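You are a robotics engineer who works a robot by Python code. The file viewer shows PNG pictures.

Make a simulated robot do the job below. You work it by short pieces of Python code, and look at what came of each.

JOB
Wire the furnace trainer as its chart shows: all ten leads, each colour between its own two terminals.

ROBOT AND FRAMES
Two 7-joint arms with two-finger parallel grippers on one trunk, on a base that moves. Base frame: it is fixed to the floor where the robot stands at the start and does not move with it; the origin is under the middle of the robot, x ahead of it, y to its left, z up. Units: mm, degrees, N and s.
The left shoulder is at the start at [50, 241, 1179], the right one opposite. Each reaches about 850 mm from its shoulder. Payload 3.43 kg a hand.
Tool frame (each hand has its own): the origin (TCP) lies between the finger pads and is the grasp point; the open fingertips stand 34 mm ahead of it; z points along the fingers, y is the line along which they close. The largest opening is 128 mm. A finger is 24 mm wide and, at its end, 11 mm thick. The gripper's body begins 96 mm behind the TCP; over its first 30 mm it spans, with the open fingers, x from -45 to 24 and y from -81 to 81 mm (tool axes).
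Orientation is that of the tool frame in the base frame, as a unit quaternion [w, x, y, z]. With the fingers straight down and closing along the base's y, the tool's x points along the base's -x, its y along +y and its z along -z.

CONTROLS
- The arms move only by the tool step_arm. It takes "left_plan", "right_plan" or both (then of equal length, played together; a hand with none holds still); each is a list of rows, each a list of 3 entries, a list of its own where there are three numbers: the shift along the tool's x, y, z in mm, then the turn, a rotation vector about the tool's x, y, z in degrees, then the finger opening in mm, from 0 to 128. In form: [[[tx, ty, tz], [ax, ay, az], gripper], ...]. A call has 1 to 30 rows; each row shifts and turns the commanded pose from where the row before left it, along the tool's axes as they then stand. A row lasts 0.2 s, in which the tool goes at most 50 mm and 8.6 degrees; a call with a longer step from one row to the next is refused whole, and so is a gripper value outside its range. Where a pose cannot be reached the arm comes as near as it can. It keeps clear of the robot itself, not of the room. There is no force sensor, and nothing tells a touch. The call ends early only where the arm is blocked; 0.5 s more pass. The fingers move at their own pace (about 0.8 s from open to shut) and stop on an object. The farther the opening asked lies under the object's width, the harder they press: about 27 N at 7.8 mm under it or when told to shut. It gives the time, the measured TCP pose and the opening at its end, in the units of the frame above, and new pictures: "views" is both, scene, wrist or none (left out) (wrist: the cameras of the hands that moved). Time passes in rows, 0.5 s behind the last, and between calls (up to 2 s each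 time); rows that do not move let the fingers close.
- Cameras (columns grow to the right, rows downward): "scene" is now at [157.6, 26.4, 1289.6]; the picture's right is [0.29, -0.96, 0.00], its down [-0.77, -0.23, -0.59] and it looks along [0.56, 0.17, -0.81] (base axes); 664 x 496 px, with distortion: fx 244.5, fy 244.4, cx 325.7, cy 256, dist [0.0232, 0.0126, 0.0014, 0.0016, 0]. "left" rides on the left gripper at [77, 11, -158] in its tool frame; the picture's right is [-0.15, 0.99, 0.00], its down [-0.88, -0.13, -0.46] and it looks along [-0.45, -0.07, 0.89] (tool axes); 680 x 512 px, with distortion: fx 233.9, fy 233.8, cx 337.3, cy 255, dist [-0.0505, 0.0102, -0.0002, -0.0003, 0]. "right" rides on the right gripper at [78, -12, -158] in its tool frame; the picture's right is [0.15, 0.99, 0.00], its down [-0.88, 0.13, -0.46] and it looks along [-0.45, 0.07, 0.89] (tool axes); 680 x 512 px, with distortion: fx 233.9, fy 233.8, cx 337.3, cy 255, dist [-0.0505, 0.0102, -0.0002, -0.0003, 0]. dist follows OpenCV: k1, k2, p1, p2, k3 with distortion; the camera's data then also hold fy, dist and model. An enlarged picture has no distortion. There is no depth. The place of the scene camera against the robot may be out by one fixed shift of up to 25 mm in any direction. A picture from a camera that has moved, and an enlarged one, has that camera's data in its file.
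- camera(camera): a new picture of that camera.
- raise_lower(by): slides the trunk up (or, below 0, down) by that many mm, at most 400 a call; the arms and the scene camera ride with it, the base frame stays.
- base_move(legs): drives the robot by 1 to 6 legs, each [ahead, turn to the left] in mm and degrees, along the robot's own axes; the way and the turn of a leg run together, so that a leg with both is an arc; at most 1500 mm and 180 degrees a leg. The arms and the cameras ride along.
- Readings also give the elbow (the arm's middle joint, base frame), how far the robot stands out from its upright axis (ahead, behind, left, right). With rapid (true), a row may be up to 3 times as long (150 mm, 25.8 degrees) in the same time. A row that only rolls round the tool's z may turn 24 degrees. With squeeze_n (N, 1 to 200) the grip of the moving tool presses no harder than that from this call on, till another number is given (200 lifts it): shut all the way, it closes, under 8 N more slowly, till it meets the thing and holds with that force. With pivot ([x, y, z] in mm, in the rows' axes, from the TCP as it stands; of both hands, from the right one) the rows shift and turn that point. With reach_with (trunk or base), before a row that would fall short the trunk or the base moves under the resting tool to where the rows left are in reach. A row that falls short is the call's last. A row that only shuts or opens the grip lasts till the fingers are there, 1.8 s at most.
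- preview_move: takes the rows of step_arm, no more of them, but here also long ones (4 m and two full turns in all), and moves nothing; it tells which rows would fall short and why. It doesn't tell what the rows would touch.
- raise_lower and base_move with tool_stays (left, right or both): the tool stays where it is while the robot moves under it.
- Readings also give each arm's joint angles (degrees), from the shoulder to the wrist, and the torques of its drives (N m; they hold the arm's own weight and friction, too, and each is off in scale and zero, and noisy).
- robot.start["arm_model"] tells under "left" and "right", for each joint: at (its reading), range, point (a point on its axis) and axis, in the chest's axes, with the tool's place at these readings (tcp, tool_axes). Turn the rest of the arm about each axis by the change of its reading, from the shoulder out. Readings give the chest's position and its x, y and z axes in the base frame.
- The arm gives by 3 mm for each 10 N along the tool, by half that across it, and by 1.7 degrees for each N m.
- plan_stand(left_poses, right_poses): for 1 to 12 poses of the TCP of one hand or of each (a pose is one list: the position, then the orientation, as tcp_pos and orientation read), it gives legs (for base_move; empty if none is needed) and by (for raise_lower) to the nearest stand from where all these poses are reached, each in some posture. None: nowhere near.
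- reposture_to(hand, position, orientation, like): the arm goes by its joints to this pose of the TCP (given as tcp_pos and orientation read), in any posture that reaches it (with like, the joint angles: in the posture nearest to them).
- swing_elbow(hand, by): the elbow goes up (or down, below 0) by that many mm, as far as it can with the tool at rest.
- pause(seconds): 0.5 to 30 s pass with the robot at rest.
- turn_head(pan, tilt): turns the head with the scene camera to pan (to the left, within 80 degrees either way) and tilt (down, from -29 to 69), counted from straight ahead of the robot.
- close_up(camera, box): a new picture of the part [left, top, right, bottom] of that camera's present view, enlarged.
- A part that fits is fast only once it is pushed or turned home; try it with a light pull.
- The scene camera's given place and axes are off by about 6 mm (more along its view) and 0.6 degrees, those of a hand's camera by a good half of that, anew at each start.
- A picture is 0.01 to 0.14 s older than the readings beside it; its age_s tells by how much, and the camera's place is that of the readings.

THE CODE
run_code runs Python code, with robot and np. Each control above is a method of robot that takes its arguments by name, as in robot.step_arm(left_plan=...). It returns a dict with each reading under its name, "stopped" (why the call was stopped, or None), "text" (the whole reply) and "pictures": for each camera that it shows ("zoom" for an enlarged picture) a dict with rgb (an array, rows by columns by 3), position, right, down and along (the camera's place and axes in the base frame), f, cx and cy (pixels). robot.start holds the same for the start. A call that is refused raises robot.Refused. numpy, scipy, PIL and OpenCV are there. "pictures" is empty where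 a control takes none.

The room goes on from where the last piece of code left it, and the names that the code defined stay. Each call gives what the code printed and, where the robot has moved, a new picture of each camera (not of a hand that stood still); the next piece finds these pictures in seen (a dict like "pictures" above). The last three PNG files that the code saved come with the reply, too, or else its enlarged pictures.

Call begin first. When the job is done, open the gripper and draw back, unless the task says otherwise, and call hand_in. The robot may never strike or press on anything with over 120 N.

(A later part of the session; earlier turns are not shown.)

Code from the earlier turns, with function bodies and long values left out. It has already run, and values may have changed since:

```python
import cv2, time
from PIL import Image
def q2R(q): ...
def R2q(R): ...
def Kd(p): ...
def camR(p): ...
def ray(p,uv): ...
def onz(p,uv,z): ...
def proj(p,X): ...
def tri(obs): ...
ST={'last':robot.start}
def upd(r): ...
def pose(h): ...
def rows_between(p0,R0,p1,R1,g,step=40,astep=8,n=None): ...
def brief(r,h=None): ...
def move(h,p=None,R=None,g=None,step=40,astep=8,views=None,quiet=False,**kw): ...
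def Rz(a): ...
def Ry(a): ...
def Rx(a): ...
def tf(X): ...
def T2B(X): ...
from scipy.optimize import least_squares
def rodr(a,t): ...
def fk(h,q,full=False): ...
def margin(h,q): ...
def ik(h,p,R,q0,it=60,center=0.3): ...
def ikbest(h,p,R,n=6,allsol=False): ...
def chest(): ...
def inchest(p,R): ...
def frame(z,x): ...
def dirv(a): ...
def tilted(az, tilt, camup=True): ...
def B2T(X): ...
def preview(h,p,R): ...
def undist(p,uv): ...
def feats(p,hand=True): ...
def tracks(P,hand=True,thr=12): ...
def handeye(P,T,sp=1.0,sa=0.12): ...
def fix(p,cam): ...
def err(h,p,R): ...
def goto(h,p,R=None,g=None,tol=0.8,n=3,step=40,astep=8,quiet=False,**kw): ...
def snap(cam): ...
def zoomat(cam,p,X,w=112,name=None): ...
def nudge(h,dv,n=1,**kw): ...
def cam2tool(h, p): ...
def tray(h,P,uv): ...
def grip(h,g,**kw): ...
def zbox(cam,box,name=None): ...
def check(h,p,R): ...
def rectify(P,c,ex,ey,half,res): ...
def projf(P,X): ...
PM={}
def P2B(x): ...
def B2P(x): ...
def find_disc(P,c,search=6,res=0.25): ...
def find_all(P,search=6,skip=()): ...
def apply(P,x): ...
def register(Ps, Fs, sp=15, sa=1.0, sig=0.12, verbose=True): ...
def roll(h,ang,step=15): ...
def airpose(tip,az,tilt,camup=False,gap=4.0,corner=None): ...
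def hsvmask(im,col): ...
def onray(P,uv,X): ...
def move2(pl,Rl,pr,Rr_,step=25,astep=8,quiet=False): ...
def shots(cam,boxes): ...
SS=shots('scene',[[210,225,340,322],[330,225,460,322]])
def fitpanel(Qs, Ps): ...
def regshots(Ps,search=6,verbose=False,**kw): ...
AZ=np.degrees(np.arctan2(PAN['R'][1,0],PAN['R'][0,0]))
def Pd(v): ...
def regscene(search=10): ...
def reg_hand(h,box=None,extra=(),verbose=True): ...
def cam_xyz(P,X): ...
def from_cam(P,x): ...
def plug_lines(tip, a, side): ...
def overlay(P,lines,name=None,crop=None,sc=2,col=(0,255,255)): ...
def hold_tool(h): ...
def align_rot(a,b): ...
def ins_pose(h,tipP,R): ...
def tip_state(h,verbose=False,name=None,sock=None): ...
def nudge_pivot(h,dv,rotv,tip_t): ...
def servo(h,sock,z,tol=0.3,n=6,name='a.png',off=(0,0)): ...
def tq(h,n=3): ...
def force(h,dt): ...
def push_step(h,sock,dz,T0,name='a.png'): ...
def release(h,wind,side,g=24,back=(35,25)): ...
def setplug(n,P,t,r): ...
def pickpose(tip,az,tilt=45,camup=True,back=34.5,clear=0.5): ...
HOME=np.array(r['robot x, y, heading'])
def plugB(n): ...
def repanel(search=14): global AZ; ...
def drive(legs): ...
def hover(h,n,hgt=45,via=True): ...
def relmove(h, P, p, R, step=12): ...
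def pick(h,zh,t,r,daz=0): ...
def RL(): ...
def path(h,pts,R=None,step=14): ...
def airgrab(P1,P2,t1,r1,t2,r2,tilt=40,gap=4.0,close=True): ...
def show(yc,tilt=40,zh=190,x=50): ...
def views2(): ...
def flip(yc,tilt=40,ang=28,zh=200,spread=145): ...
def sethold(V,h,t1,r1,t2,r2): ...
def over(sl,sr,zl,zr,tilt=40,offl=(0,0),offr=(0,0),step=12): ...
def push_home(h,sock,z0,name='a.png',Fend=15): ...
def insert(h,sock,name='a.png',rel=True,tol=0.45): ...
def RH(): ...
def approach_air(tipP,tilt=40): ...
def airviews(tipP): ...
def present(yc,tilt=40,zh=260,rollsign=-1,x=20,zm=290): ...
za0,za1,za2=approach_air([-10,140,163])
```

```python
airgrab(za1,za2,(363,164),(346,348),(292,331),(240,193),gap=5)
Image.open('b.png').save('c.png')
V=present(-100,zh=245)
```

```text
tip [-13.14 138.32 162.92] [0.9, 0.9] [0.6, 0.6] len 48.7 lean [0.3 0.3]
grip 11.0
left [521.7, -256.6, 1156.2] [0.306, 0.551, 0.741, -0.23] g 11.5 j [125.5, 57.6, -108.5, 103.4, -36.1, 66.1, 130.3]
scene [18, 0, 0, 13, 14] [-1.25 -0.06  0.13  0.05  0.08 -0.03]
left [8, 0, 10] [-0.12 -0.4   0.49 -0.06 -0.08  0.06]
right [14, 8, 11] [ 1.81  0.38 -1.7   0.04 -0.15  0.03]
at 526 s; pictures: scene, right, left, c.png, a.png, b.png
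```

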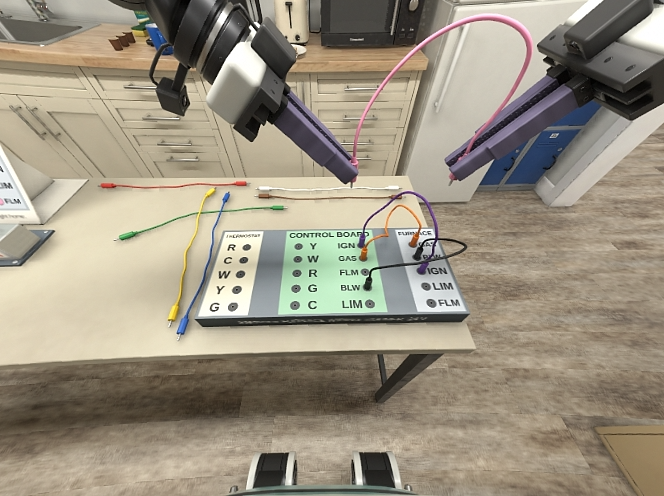

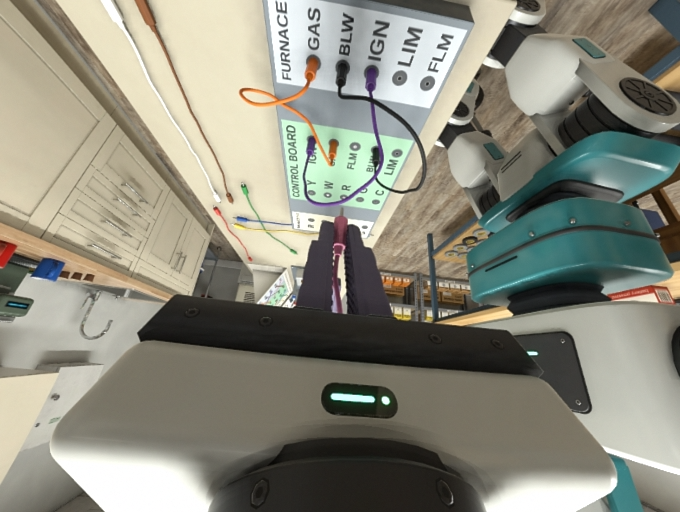

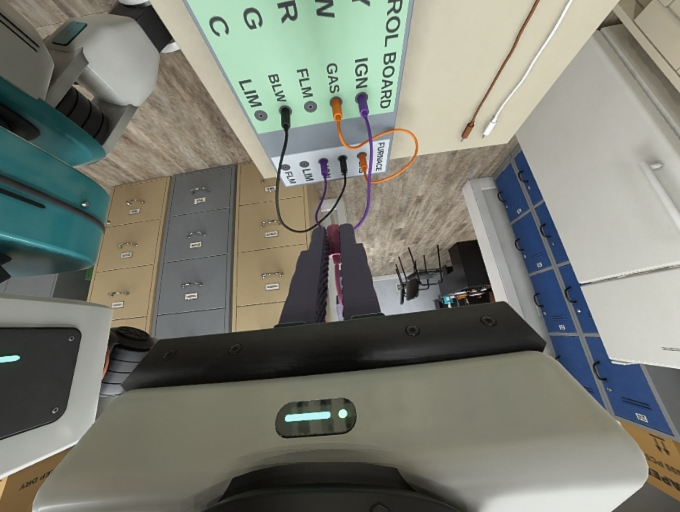

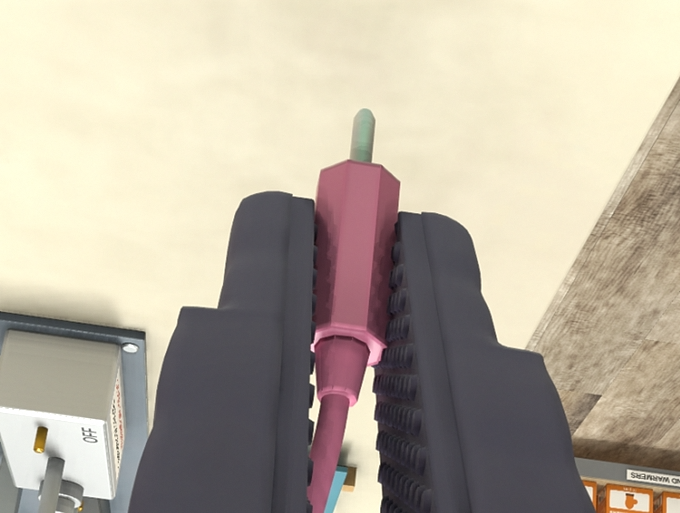

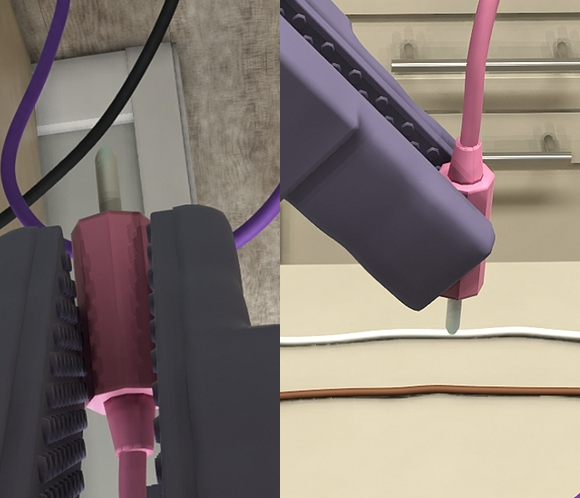

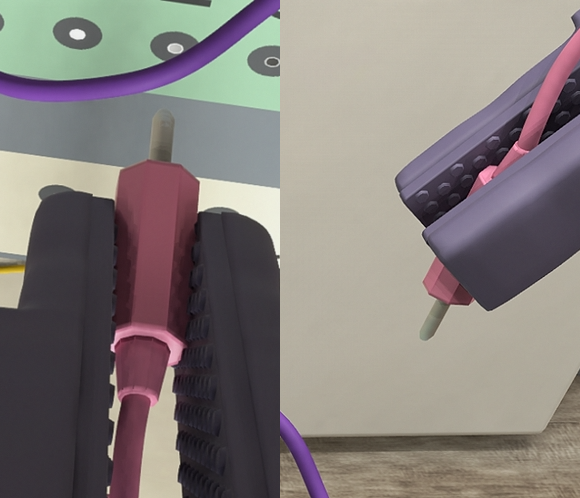

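```python
sethold(V,'left',(106,146),(134,451),(452,334),(469,148));sethold(V,'right',(164,109),(138,397),(423,341),(525,150))
over('CR.FLM','F.FLM',200,200,offl=(0,15),offr=(0,-50));over('CR.FLM','F.FLM',60,60,offl=(0,15),offr=(0,-55))
zbox('right',[245,110,435,253],'a.png');zbox('scene',[300,160,520,325],'b.png');
```

```text
left [0.2, 0.2] [0.5, 0.5] len 49.7 lean [ 0.9 -0.5] tool [13.19  0.18 55.56] [0.7  0.02 0.71]
right [0.1, 0.1] [0.0, 0.0] len 49.5 lean [0.1 3.2] tool [20.19  0.89 50.  ] [ 0.6 -0.   0.8]
at 531 s; pictures: scene, right, left, a.png, b.png
```

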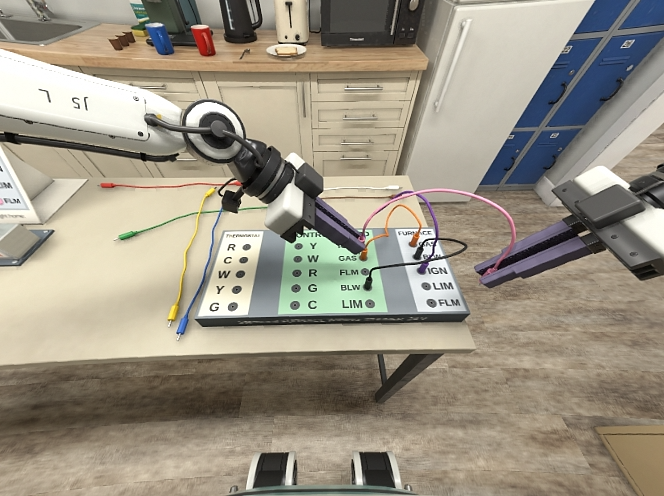

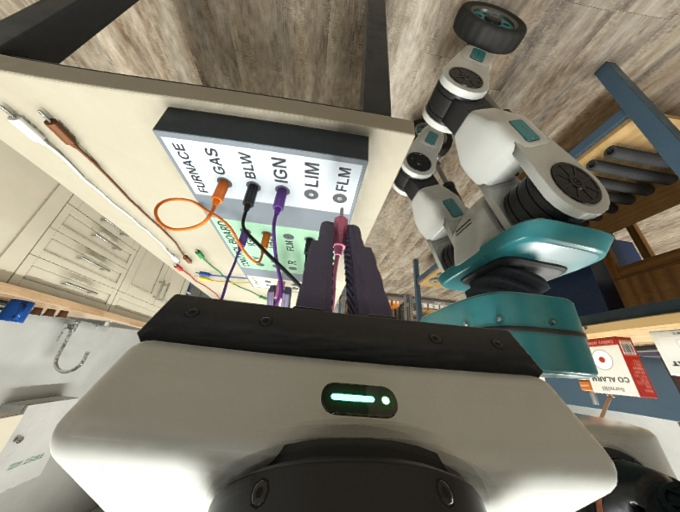

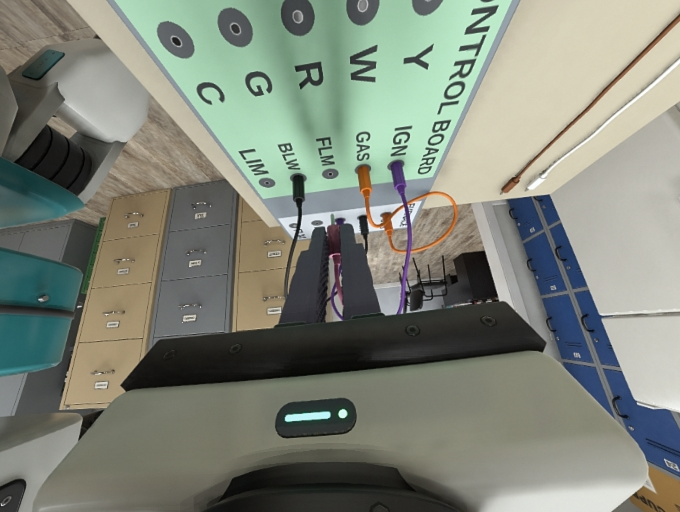

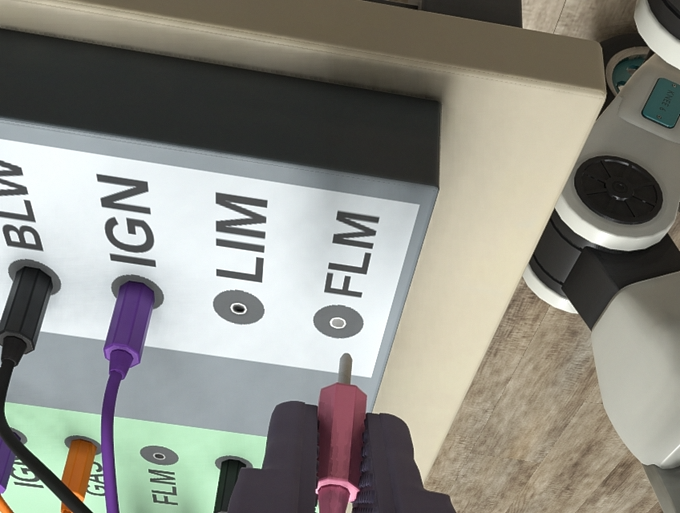

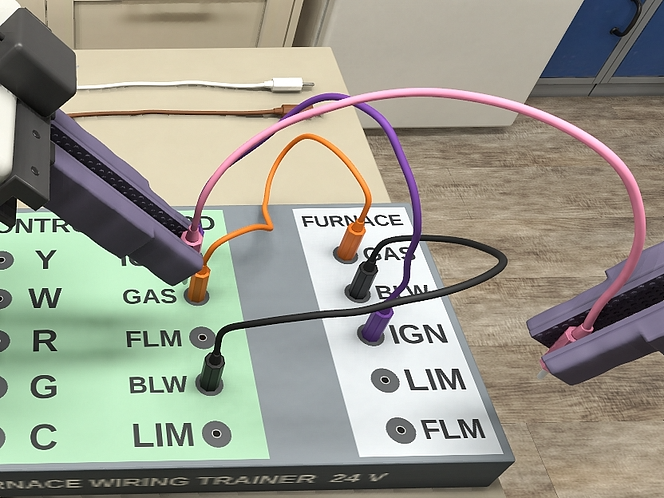

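```python
def both(sl,sr,outr=True):
    insert('left',sl,'a.png',tol=0.6);nudge('left',Pd([0,60,25]),5);nudge('left',Pd([0,30,60]),4)
    p,R=ins_pose('right',PM[sr]+[0,-20,25],pose('right')[1]);move('right',p,R,step=10,quiet=True)
    insert('right',sr,'b.png',tol=0.6)
    if outr: nudge('right',Pd([0,-60,15]),6);nudge('right',Pd([0,-40,100]),5)
both('CR.FLM','F.FLM');zbox('scene',[300,160,520,325],'c.png');
```

```text
left tip-sock [-2.22  1.11 16.28] lean [0.3 0.2] loc [ 0.14 -0.28]
  left tip-sock [ 0.73 -0.02  4.78] lean [0.3 0.2] loc None
  left tip-sock [ 0.74 -0.05  4.79] lean [0.3 0.2] loc None
  left tip-sock [-0.28 -0.04  4.77] lean [0.3 0.2] loc None
left CR.FLM (-0.1 0.3 -1.7|2 -1 2) (0.3 -0.2 -4.3|4 -3 3) (0.4 -0.2 -7.3|3 -2 3) (0.4 -0.2 -8.7|2 -2 6) (0.5 -0.2 -9.7|1 -1 9) (0.5 -0.2 -12.7|1 -2 8) (0.5 -0.3 -14.1|1 -3 10) (0.5 -0.3 -14.1|1 -0 15) (0.5 -0.4 -14.1|0 -1 18) g 11.5
  right tip-sock [-0.88 -1.15 15.85] lean [-0.   0.5] loc None
  right tip-sock [ 0.86 -0.87  4.22] lean [0.1 0.5] loc [-0.08  0.07]
  right tip-sock [-0.17  0.08  4.27] lean [0.1 0.5] loc [-0.06  0.07]
right F.FLM (-1.2 0.9 0.5|0 0 -1) (-0.1 0.5 -2.6|3 2 0) (-0.0 0.5 -4.8|1 -1 2) (-0.0 0.4 -7.6|2 1 2) (-0.0 0.4 -9.5|0 -0 7) (0.0 0.7 -12.4|2 0 7) (0.1 0.8 -14.4|2 0 10) (0.0 0.7 -14.4|1 -1 14) (0.1 0.7 -14.4|0 -1 18) g 11.0
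at 584 s; pictures: scene, right, left, a.png, b.png, c.png
```

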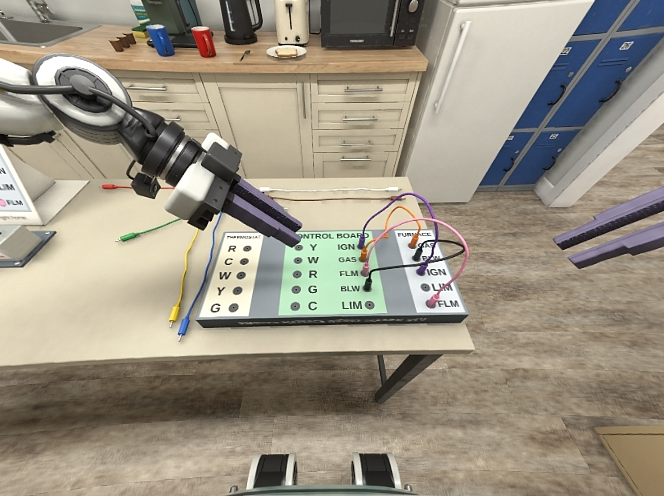

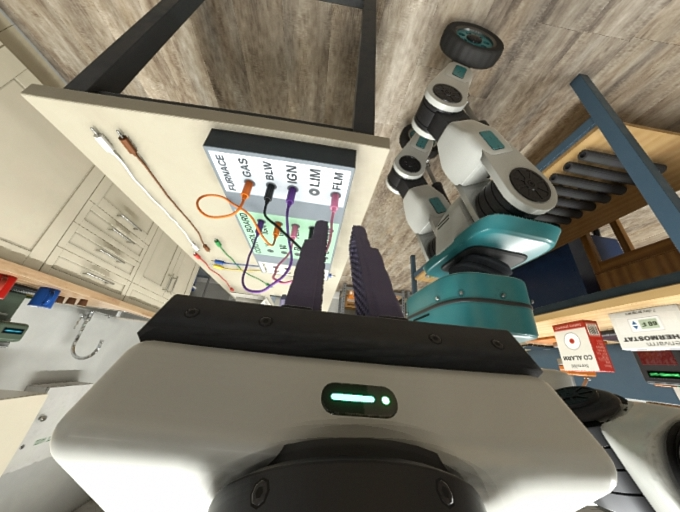

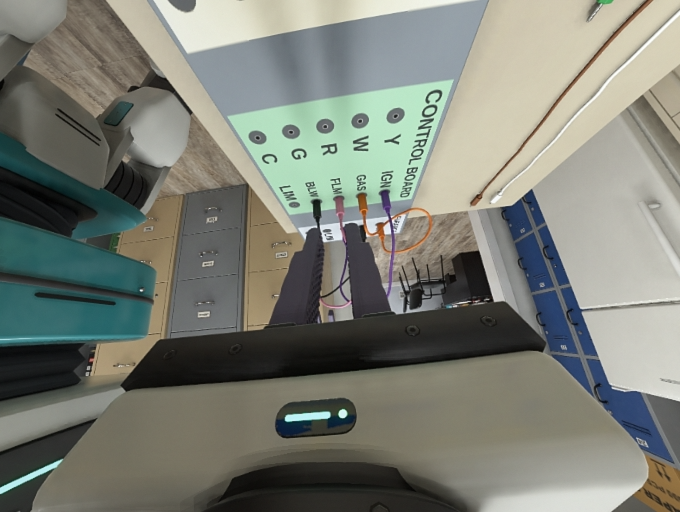

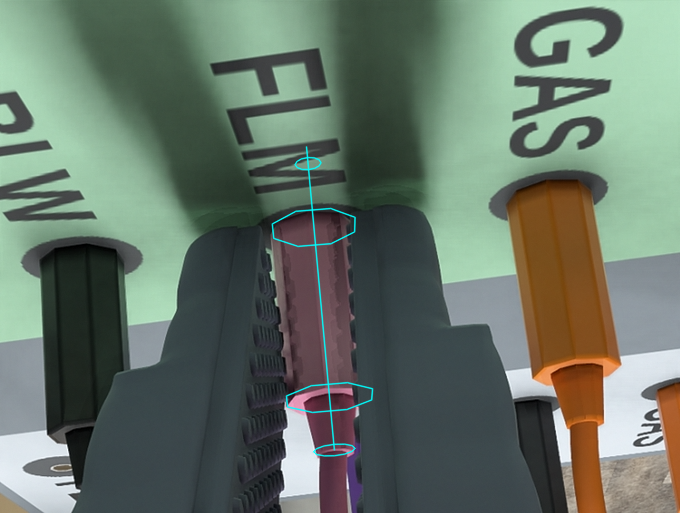

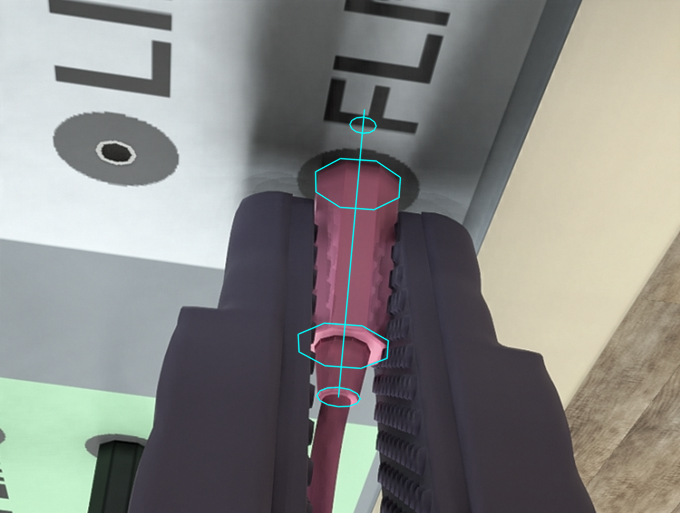

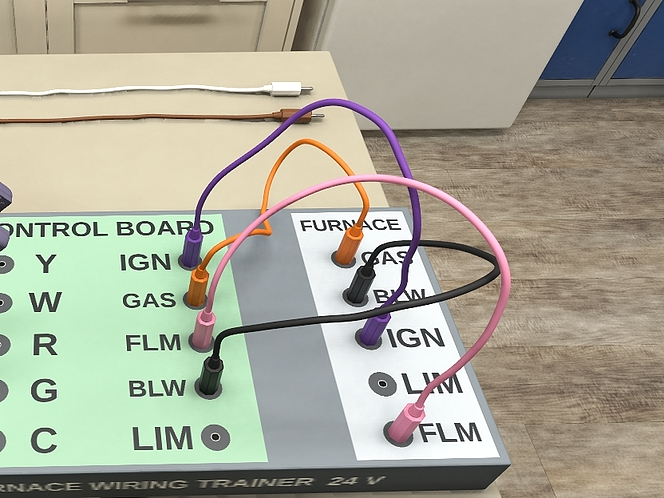

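```python
move2(P2B([0,230,240]),tilted(AZ-90,45,False),P2B([-40,-340,250]),tilted(AZ+90,45,False),quiet=True)
r=roll('left',180)
drive([[80,0],[0,-25]])
t,az=plugB('brnR');p,R=pickpose(t,az)
path('left',[[220,40,230]],R,step=25)
check('left',p+[0,0,150],R);move('left',p+[0,0,150],R,g=30,step=20);check('left',p,R)
zh=hover('left','brnR',via=False)
```

```text
left [509.1, -177.7, 1099.0] [0.229, 0.738, -0.555, 0.307] g 20.5 j [101.1, 68.4, -88.5, 100.7, -46.3, 75.3, -57.7]
base None [219.7, -480.0, -9.5] [-365.8    22.55  320.47]
panel 16 [-0.81  0.73  0.  ] [ 0.01 -0.07  0.08] dz 0.2
left [219.05  40.01 229.27] [99.8, 69.9, -89.0, 93.2, -54.2, 67.1, -46.9]
left every row is in reach
left [892.7, -488.9, 1004.8] [0.238, 0.726, -0.572, 0.298] g 29.5 j [90.7, 29.5, -92.3, 57.3, -55.6, 56.0, -49.9]
left every row is in reach
left err [-0.28 -1.55  0.52] [ 0.06  0.2  -0.25] g 29.5 j [79.2, 27.7, -91.3, 53.6, -56.5, 48.4, -58.0]
at 597 s; pictures: scene, right, left, a.png
```

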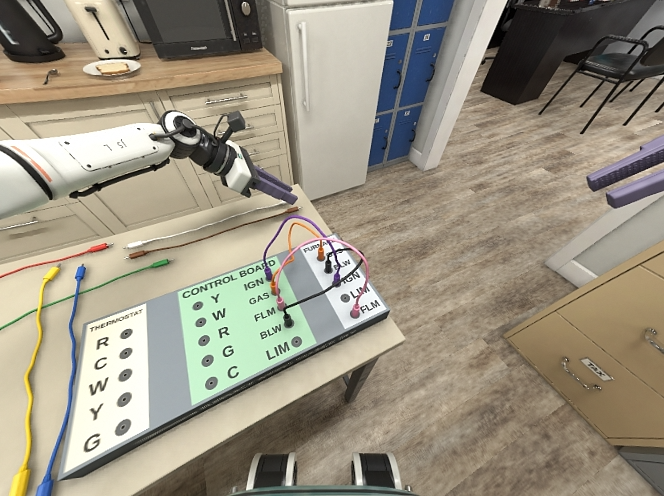

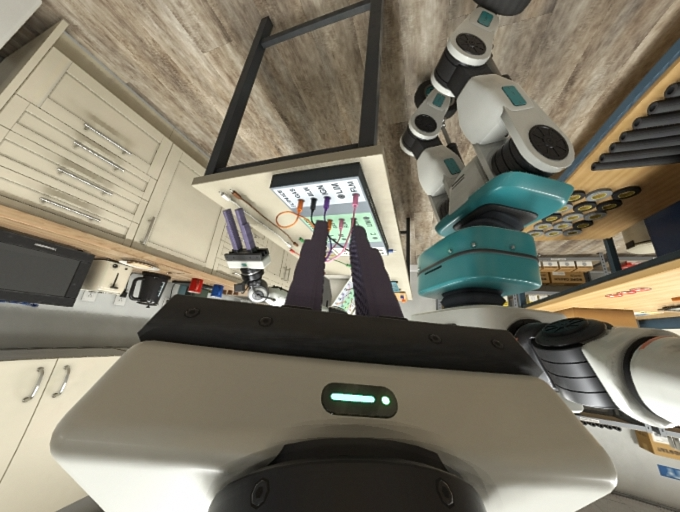

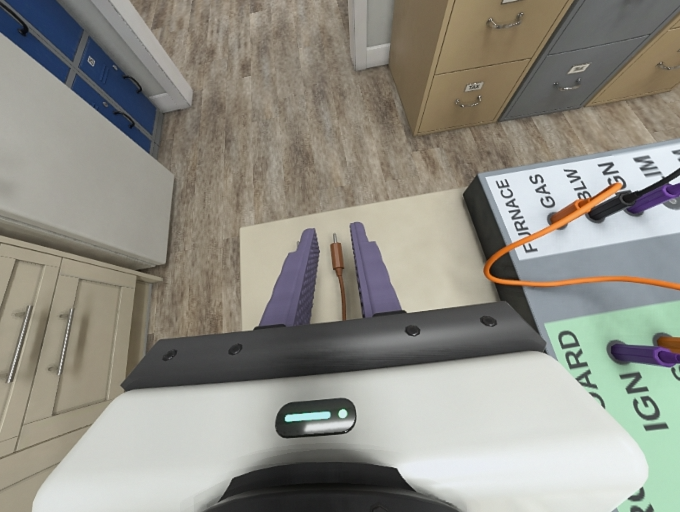

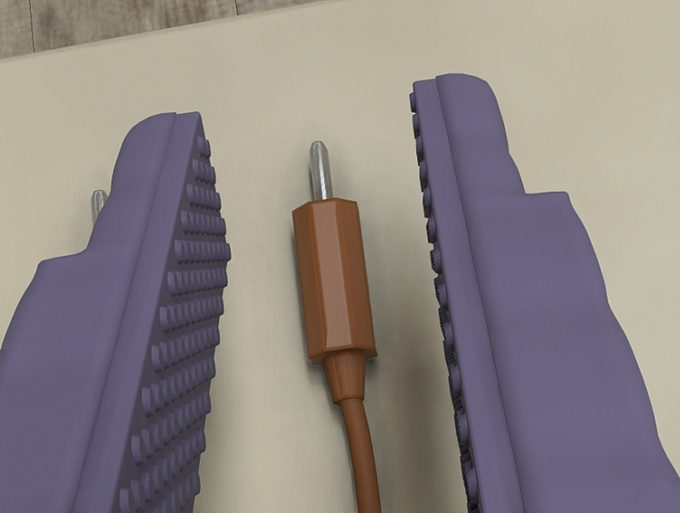

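```python
zg=pick('left',zh,(318,141),(350,397));Image.fromarray(zg['rgb']).save('c.png')
path('left',[[270,-70,170]],RL())
path('left',[[255,100,370],[200,110,490]],RH())
path('left',[[120,150,540]],RH())
def gohome():
    r=ST['last'];x,y,hd=r['robot x, y, heading']
    if abs(hd-HOME[2])>2: r=upd(robot.base_move(legs=[[0,float(HOME[2]-hd)]]));x,y,hd=r['robot x, y, heading']
    d=float((HOME[:2]-[x,y])@dirv(hd)[:2])
    drive([[d,0]])
gohome()
path('left',[[-10,90,565]],RH())
za0,za1,za2=approach_air([-10,140,163])
```

```text
len 49.1 tip [ 279.93 -225.17  -33.75] az -91.8
corr [-1.06 -0.08 -2.18]
touch 3 [-0.56 -0.19  2.8 ] [-0.05 -0.48 -1.02]
grip 11.1
left [271.57 -68.76 170.77] [93.8, 50.1, -92.0, 77.5, -57.5, 56.8, -45.8]
left [199.51 108.52 489.57] [124.6, 63.2, -77.2, 69.8, -47.0, 95.2, -34.9]
left [119.15 150.32 540.37] [134.4, 66.9, -74.0, 74.9, -43.6, 103.2, -23.6]
base None [146.4, -500.3, 15.7] [-441.     24.55  317.67]
panel 18 [ 0.4  -1.08  0.  ] [ 0.04 -0.04 -0.07] dz 0.0
left [ -9.1   89.32 564.57] [126.4, 32.4, -72.8, 63.5, -36.6, 90.3, -31.0]
right [549.1, -347.1, 1084.4] [-0.205, 0.752, -0.563, -0.274] g 43.9 j [116.6, 30.6, -106.5, 102.4, -48.0, 47.4, 147.7]
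reg 18 [ 0.93  3.19 -0.71  0.33 -0.08  0.  ] 10 [-0.13  1.44 -1.68 -0.16  0.03  0.06]
at 637 s; pictures: scene, right, left, c.png, a.png, b.png
```

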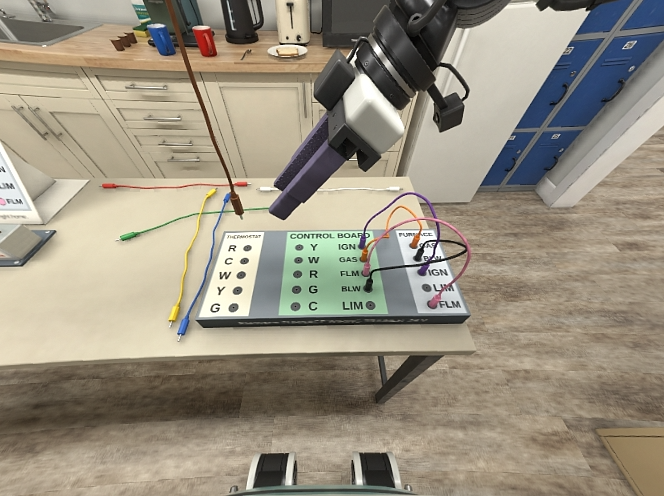

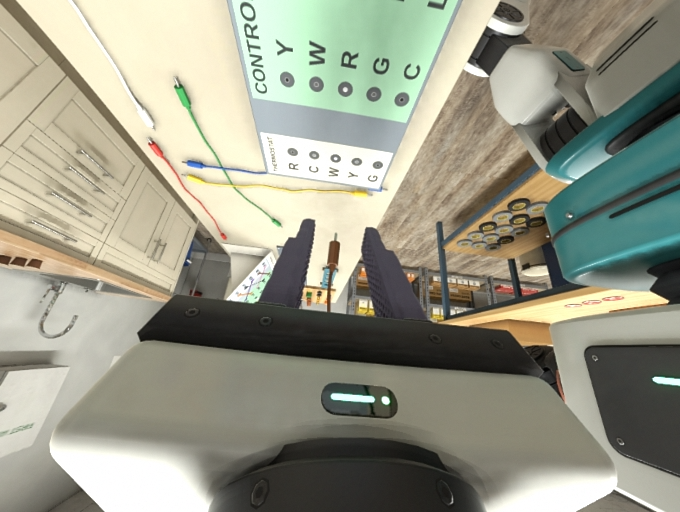

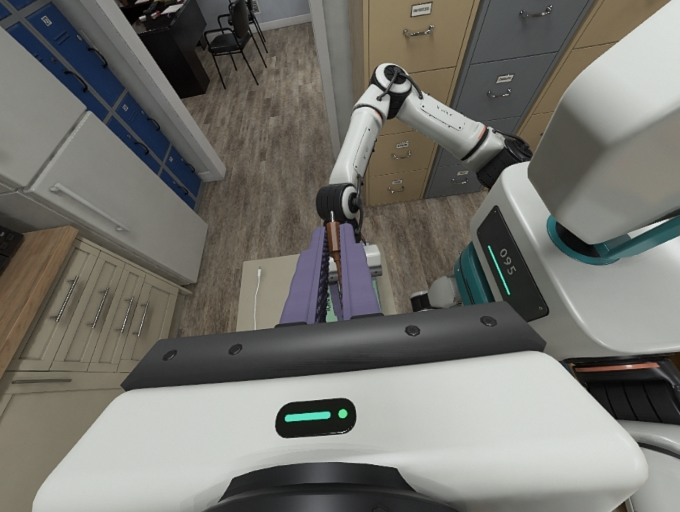

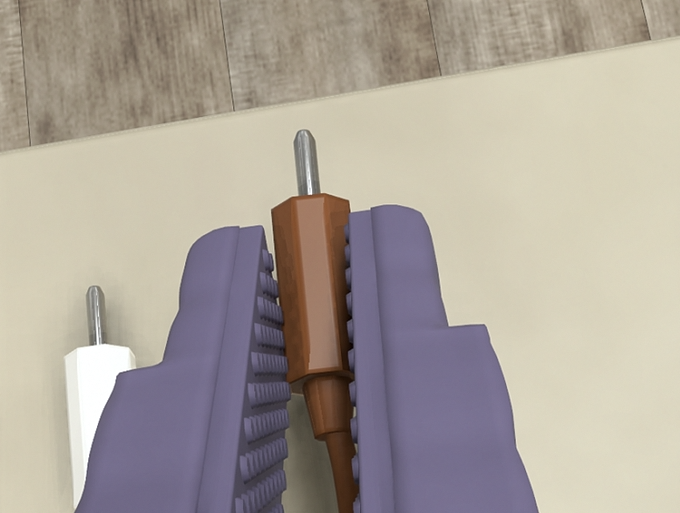

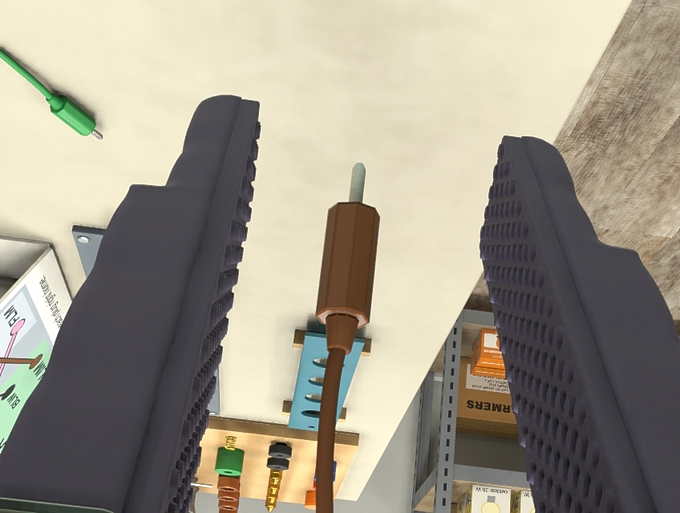

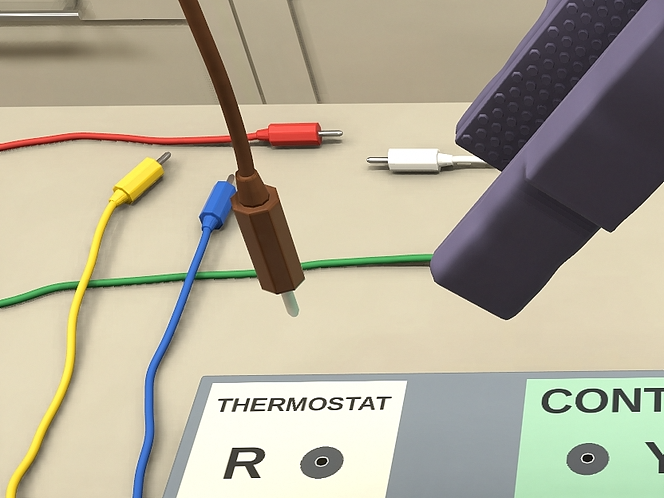

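```python
airgrab(za1,za2,(360,163),(338,346),(295,317),(247,177),gap=5)
V=present(-100,zh=250)
```

```text
tip [-11.77 136.72 165.44] [0.9, 0.9] [0.8, 0.8] len 48.8 lean [-0.8  0.8]
grip 11.5
left [523.1, -258.2, 1155.0] [0.305, 0.553, 0.741, -0.228] g 11.1 j [128.4, 56.5, -112.7, 103.6, -34.2, 64.5, 128.4]
scene [18, 0, 0, 14, 13] [-0.89  0.34 -0.24  0.05  0.07 -0.03]
left [7, 0, 9] [ 0.18  1.92  0.05 -0.   -0.09  0.12]
right [13, 7, 11] [ 2.52  0.56 -1.84  0.04 -0.14  0.01]
at 654 s; pictures: scene, right, left, a.png, b.png
```

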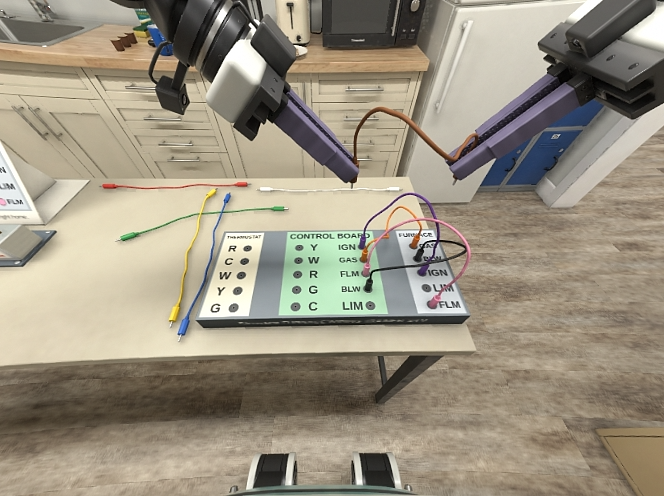

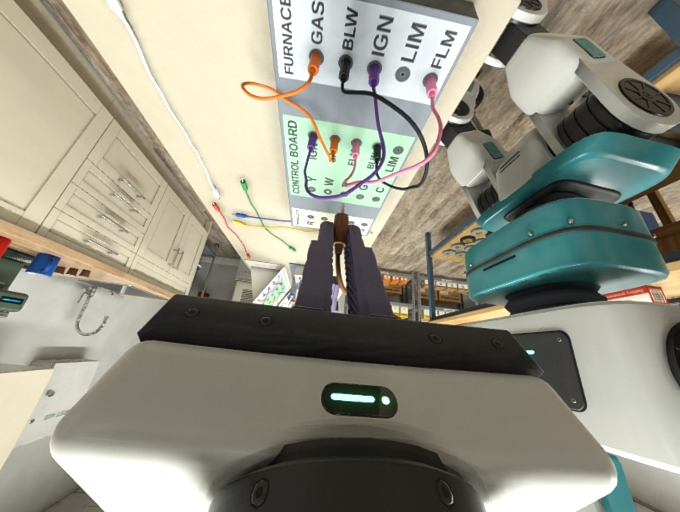

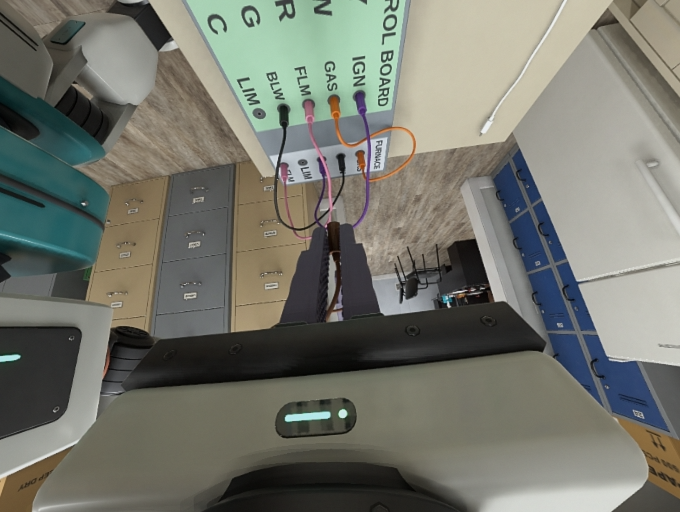

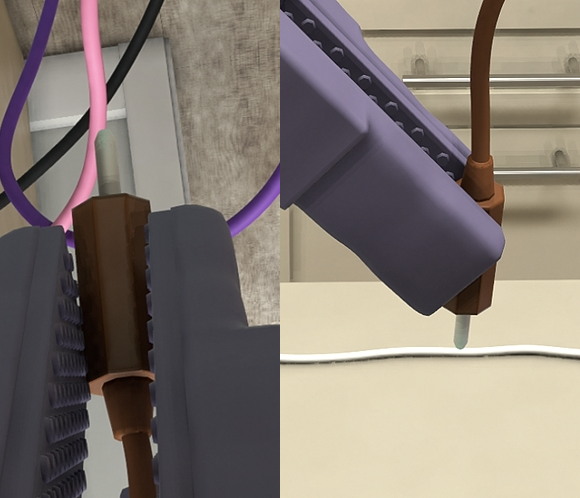

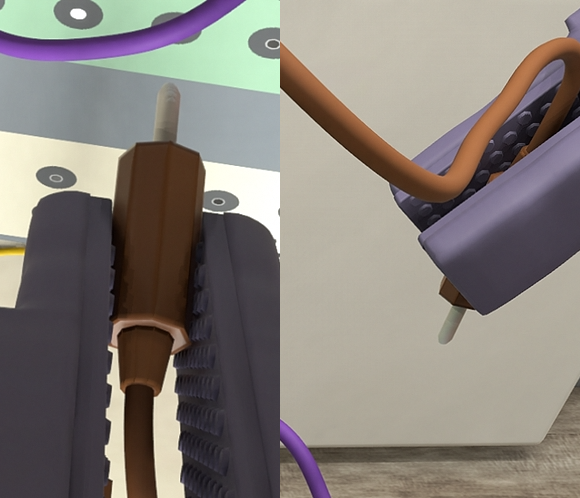

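```python
sethold(V,'left',(104,128),(133,433),(460,349),(481,165));sethold(V,'right',(171,83),(142,388),(442,344),(530,152))
over('CR.LIM','F.LIM',210,210,offl=(-10,15),offr=(0,-70));over('CR.LIM','F.LIM',50,50,offl=(-10,15),offr=(0,-70))
zbox('right',[245,110,435,253],'a.png');zbox('scene',[320,200,540,365],'b.png');
```

```text
left [0.2, 0.2] [0.7, 0.7] len 49.8 lean [1.1 0.5] tool [15.55  0.2  57.41] [0.71 0.02 0.7 ]
right [0.1, 0.1] [0.5, 0.5] len 49.4 lean [ 0.4 -0.9] tool [25.41  1.03 45.76] [ 0.66 -0.    0.75]
at 661 s; pictures: scene, right, left, a.png, b.png
```

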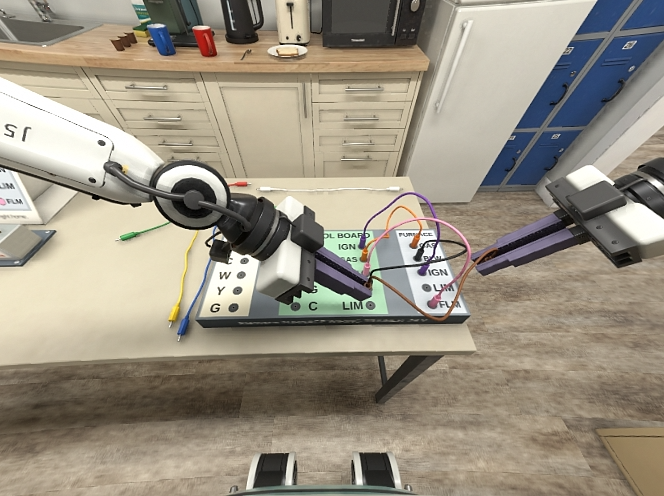

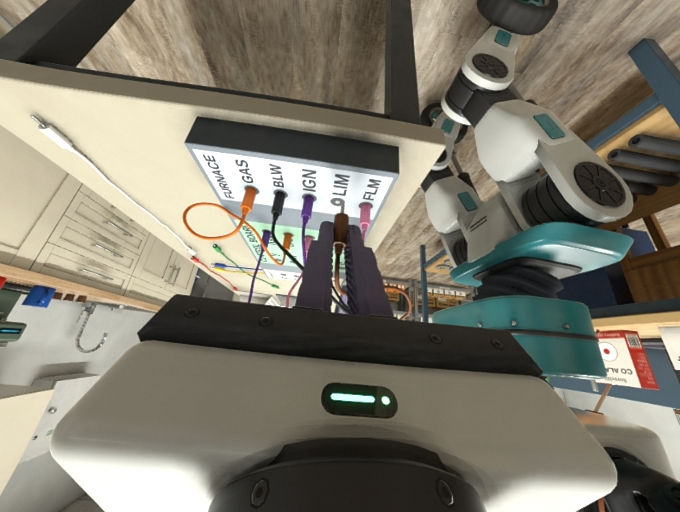

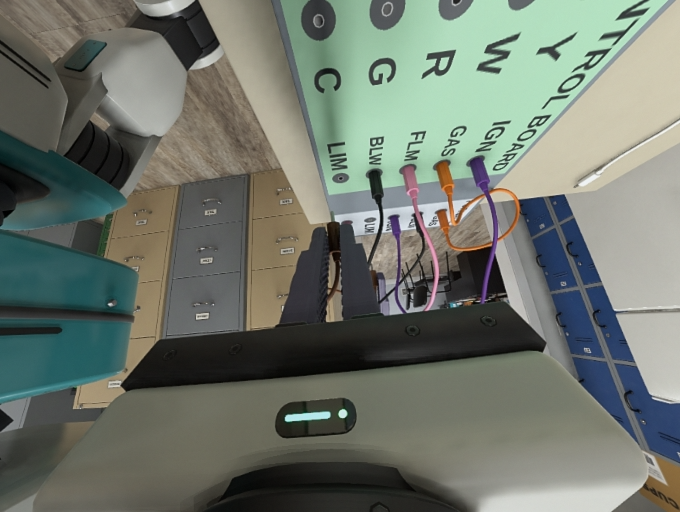

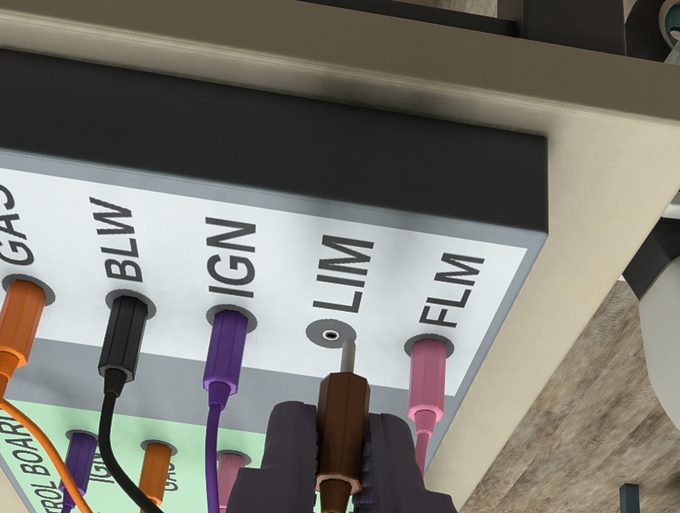

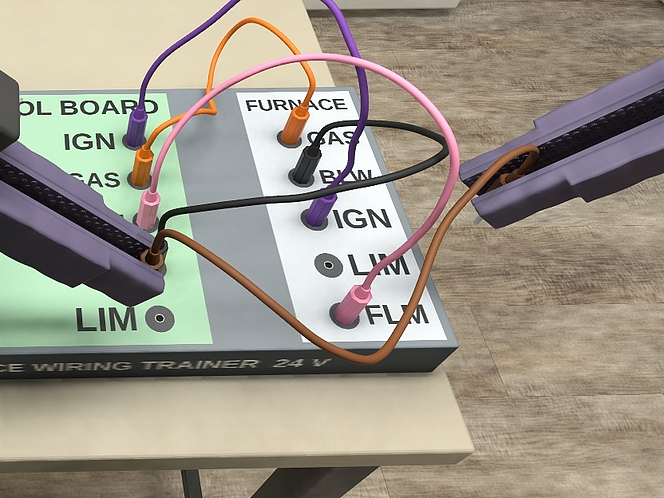

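```python
TRES=0.4;TX=np.arange(108,-104,-TRES);TY=np.arange(244,-244,-TRES)
TG=np.stack([np.repeat(TX[:,None],len(TY),1),np.repeat(TY[None],len(TX),0),np.zeros((len(TX),len(TY)))],-1).reshape(-1,3)
def rect_panel(P):
    X=P2B(TG);uv=projf(P,X).reshape(len(TX),len(TY),2).astype(np.float32);H,W=P['rgb'].shape[:2]
    ok=(uv[...,0]>=1)&(uv[...,0]<=W-2)&(uv[...,1]>=1)&(uv[...,1]<=H-2)&((X-P['position'])@P['along']>30).reshape(uv.shape[:2])
    uv=np.clip(uv,-10,2000);return cv2.remap(cv2.cvtColor(P['rgb'],cv2.COLOR_RGB2GRAY).astype(np.float32),uv[...,0],uv[...,1],cv2.INTER_CUBIC),ok
Q=list(SS)
src=[]
for P in SS[1:]:
    Q,x,F=regshots([P],14);Q,x,F=regshots(Q,3);src.append(rect_panel(Q[0]));print(len(F[0]),np.abs([f['d'] for f in find_all(Q[0],2).values()]).max())
TEX=np.where((TY>0)[None]&src[0][1],src[0][0],src[1][0]);TOK=np.where((TY>0)[None],src[0][1],src[1][1])
m=cv2.erode(TOK.astype(np.uint8),np.ones((45,45),np.uint8));m[:,np.abs(TY)<9]=0;m[:28]=0;m[-28:]=0;m[:,:28]=0;m[:,-28:]=0
XX,YY=np.meshgrid(TX,TY,indexing='ij')
for v in PM.values(): m[np.hypot(XX-v[0],YY-v[1])<17]=0
pts=cv2.goodFeaturesToTrack(TEX,220,0.05,18,mask=m,blockSize=15)[:,0].astype(int);print(len(pts))
PH=15;PMX=dict(PM)
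for i,(u,v) in enumerate(pts): PMX[i]=np.array([TX[v],TY[u],0.])
def find_patches(P,search=4):
    g,ok=rect_panel(P);S_=int(search/TRES)+1;out={};g=np.pad(g,S_);ok=np.pad(ok,S_)
    for i,(u,v) in enumerate(pts):
        sl=np.s_[v-PH:v+PH+2*S_+1,u-PH:u+PH+2*S_+1]
        if not ok[sl].all(): continue
        c=cv2.matchTemplate(g[sl],TEX[v-PH:v+PH+1,u-PH:u+PH+1],cv2.TM_CCOEFF_NORMED);j,k=np.unravel_index(c.argmax(),c.shape)
        if c[j,k]<0.9 or not(0<j<2*S_ and 0<k<2*S_): continue
        dj=0.5*(c[j-1,k]-c[j+1,k])/(c[j-1,k]-2*c[j,k]+c[j+1,k]);dk=0.5*(c[j,k-1]-c[j,k+1])/(c[j,k-1]-2*c[j,k]+c[j,k+1])
        d=-np.array([j+dj-S_,k+dk-S_])*TRES;X=P2B(PMX[i]+np.r_[d,0]);out[i]=dict(uv=projf(P,X)[0],d=d,n=42)
    return out
def register(Ps,Fs,sp=15,sa=1.0,sig=0.12,verbose=True):
    D=[(P,np.array([P2B(PMX[k]) for k in F]),np.array([f['uv'] for f in F.values()]),np.array([min(1,f['n']/60)**2 for f in F.values()])[:,None]/(sig*max(1,(P['f']/240)**0.6))) for P,F in zip(Ps,Fs) if F]
    def res(x): return np.concatenate([((projf(apply(P,x),X)-uv)*w).ravel() for P,X,uv,w in D]+[x/[sp,sp,sp,sa,sa,sa]])
    S_=least_squares(res,np.zeros(6),loss='soft_l1',f_scale=2.5);S_=least_squares(res,S_.x,loss='cauchy',f_scale=3)
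    if verbose: print('reg',[len(F) for F in Fs],S_.x)
    return S_.x
USEP=True
def regshots(Ps,search=6,verbose=False,**kw):
    Fs=[find_all(P,search) for P in Ps]
    if USEP:
        for P,F in zip(Ps,Fs):
            if P['f']>450: F.update(find_patches(P,search))
    x=register(Ps,Fs,verbose=verbose,**kw);return [apply(P,x) for P in Ps],x,Fs
for h in('left','right'):
    for USEP in(False,True):
        t0=time.time();tp,a,Q,loc=tip_state(h,verbose=True);print(USEP,tp,round(time.time()-t0,1))
    print(np.median([f['d'] for f in find_patches(Q[2],2).values()],0),{k:f['d'].round(2).tolist() for k,f in find_all(Q[2],2).items()})
im=cv2.cvtColor(np.clip(TEX,0,255).astype(np.uint8),cv2.COLOR_GRAY2RGB)
for u,v in pts: cv2.circle(im,(int(u),int(v)),3,(255,0,0),-1)
Image.fromarray(im).resize((800,348)).save('a.png')
```

```text
10 0.08215741702606011
10 0.09064457010747572
106
left [12, 2, 7] [-0.74  0.63  1.07  0.1  -0.02  0.09]
False [-83.07 -52.06  47.42] 4.4
left [12, 9, 36] [-0.63  0.36  1.06  0.06 -0.04  0.02]
True [-83.06 -52.05  47.32] 4.5
[ 0.04 -0.04] {'CR.FLM': [0.1, 0.25], 'CR.BLW': [0.24, -0.06], 'CR.LIM': [-0.01, -0.01], 'F.BLW': [0.03, 0.28], 'F.IGN': [-0.06, 0.03], 'F.LIM': [0.0, 0.07], 'F.FLM': [-0.07, 0.19]}
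right [6, 3, 7] [ 1.37 -0.15  0.72 -0.15 -0.05 -0.05]
False [ -38.15 -256.01   49.57] 4.7
right [7, 5, 31] [ 1.2  -0.26  0.25 -0.18 -0.04  0.03]
True [ -38.07 -256.39   49.76] 4.8
[0.01 0.02] {'CL.Y': [-0.29, 0.31], 'CR.GAS': [0.09, -0.18], 'F.GAS': [-0.07, 0.16], 'F.BLW': [0.07, -0.37], 'F.IGN': [-0.14, -0.18], 'F.LIM': [0.05, -0.0], 'F.FLM': [-0.11, -0.05]}
at 661 s; pictures: a.png
```

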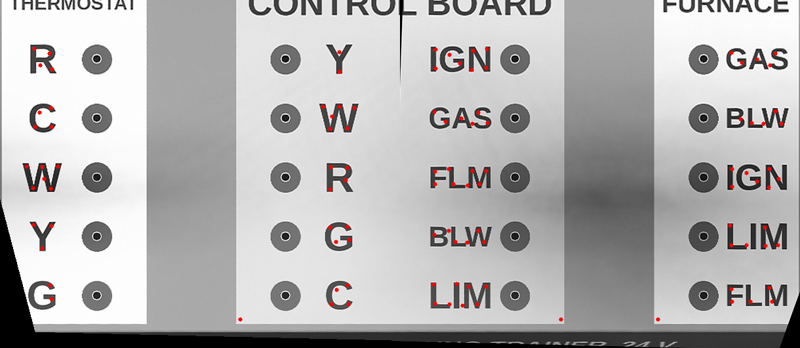

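```python
both('CR.LIM','F.LIM',outr=False);zbox('scene',[320,200,540,365],'c.png');
```

```text
left tip-sock [-0.84  2.49 14.61] lean [0.4 0.2] loc [ 0.1  -0.15]
  left tip-sock [ 0.15 -0.41  4.47] lean [0.5 0.2] loc None
left CR.LIM (0.1 -0.5 -0.9|0 -1 -1) (0.4 -0.3 -3.4|-2 -2 2) (0.4 -0.2 -5.0|-1 -1 3) (0.4 -0.2 -8.0|-1 -2 4) (0.5 -0.2 -9.2|-2 -2 7) (0.5 -0.2 -10.5|-2 -0 9) (0.5 -0.3 -14.3|-2 -0 9) (0.6 -0.4 -14.4|-3 -0 13) (0.7 -0.7 -14.4|-4 1 17) g 11.1
  right tip-sock [-1.08 -1.41 15.09] lean [0.1 0.4] loc None
  right tip-sock [0.65 0.17 5.23] lean [ 0.  -0.1] loc None
  right tip-sock [-0.39  0.06  4.04] lean [-0. -0.] loc None
right F.LIM (-0.4 0.2 -0.0|0 0 -0) (-0.2 -0.2 -3.2|1 0 2) (-0.2 -0.2 -5.5|1 0 2) (-0.2 -0.2 -7.7|3 1 3) (-0.2 -0.2 -9.1|2 1 7) (-0.2 -0.2 -11.9|2 1 7) (-0.2 -0.1 -13.8|1 0 9) (-0.2 -0.1 -13.8|-0 -1 14) (-0.2 -0.1 -13.8|-2 -1 18) g 11.5
at 709 s; pictures: scene, right, left, a.png, b.png, c.png
```

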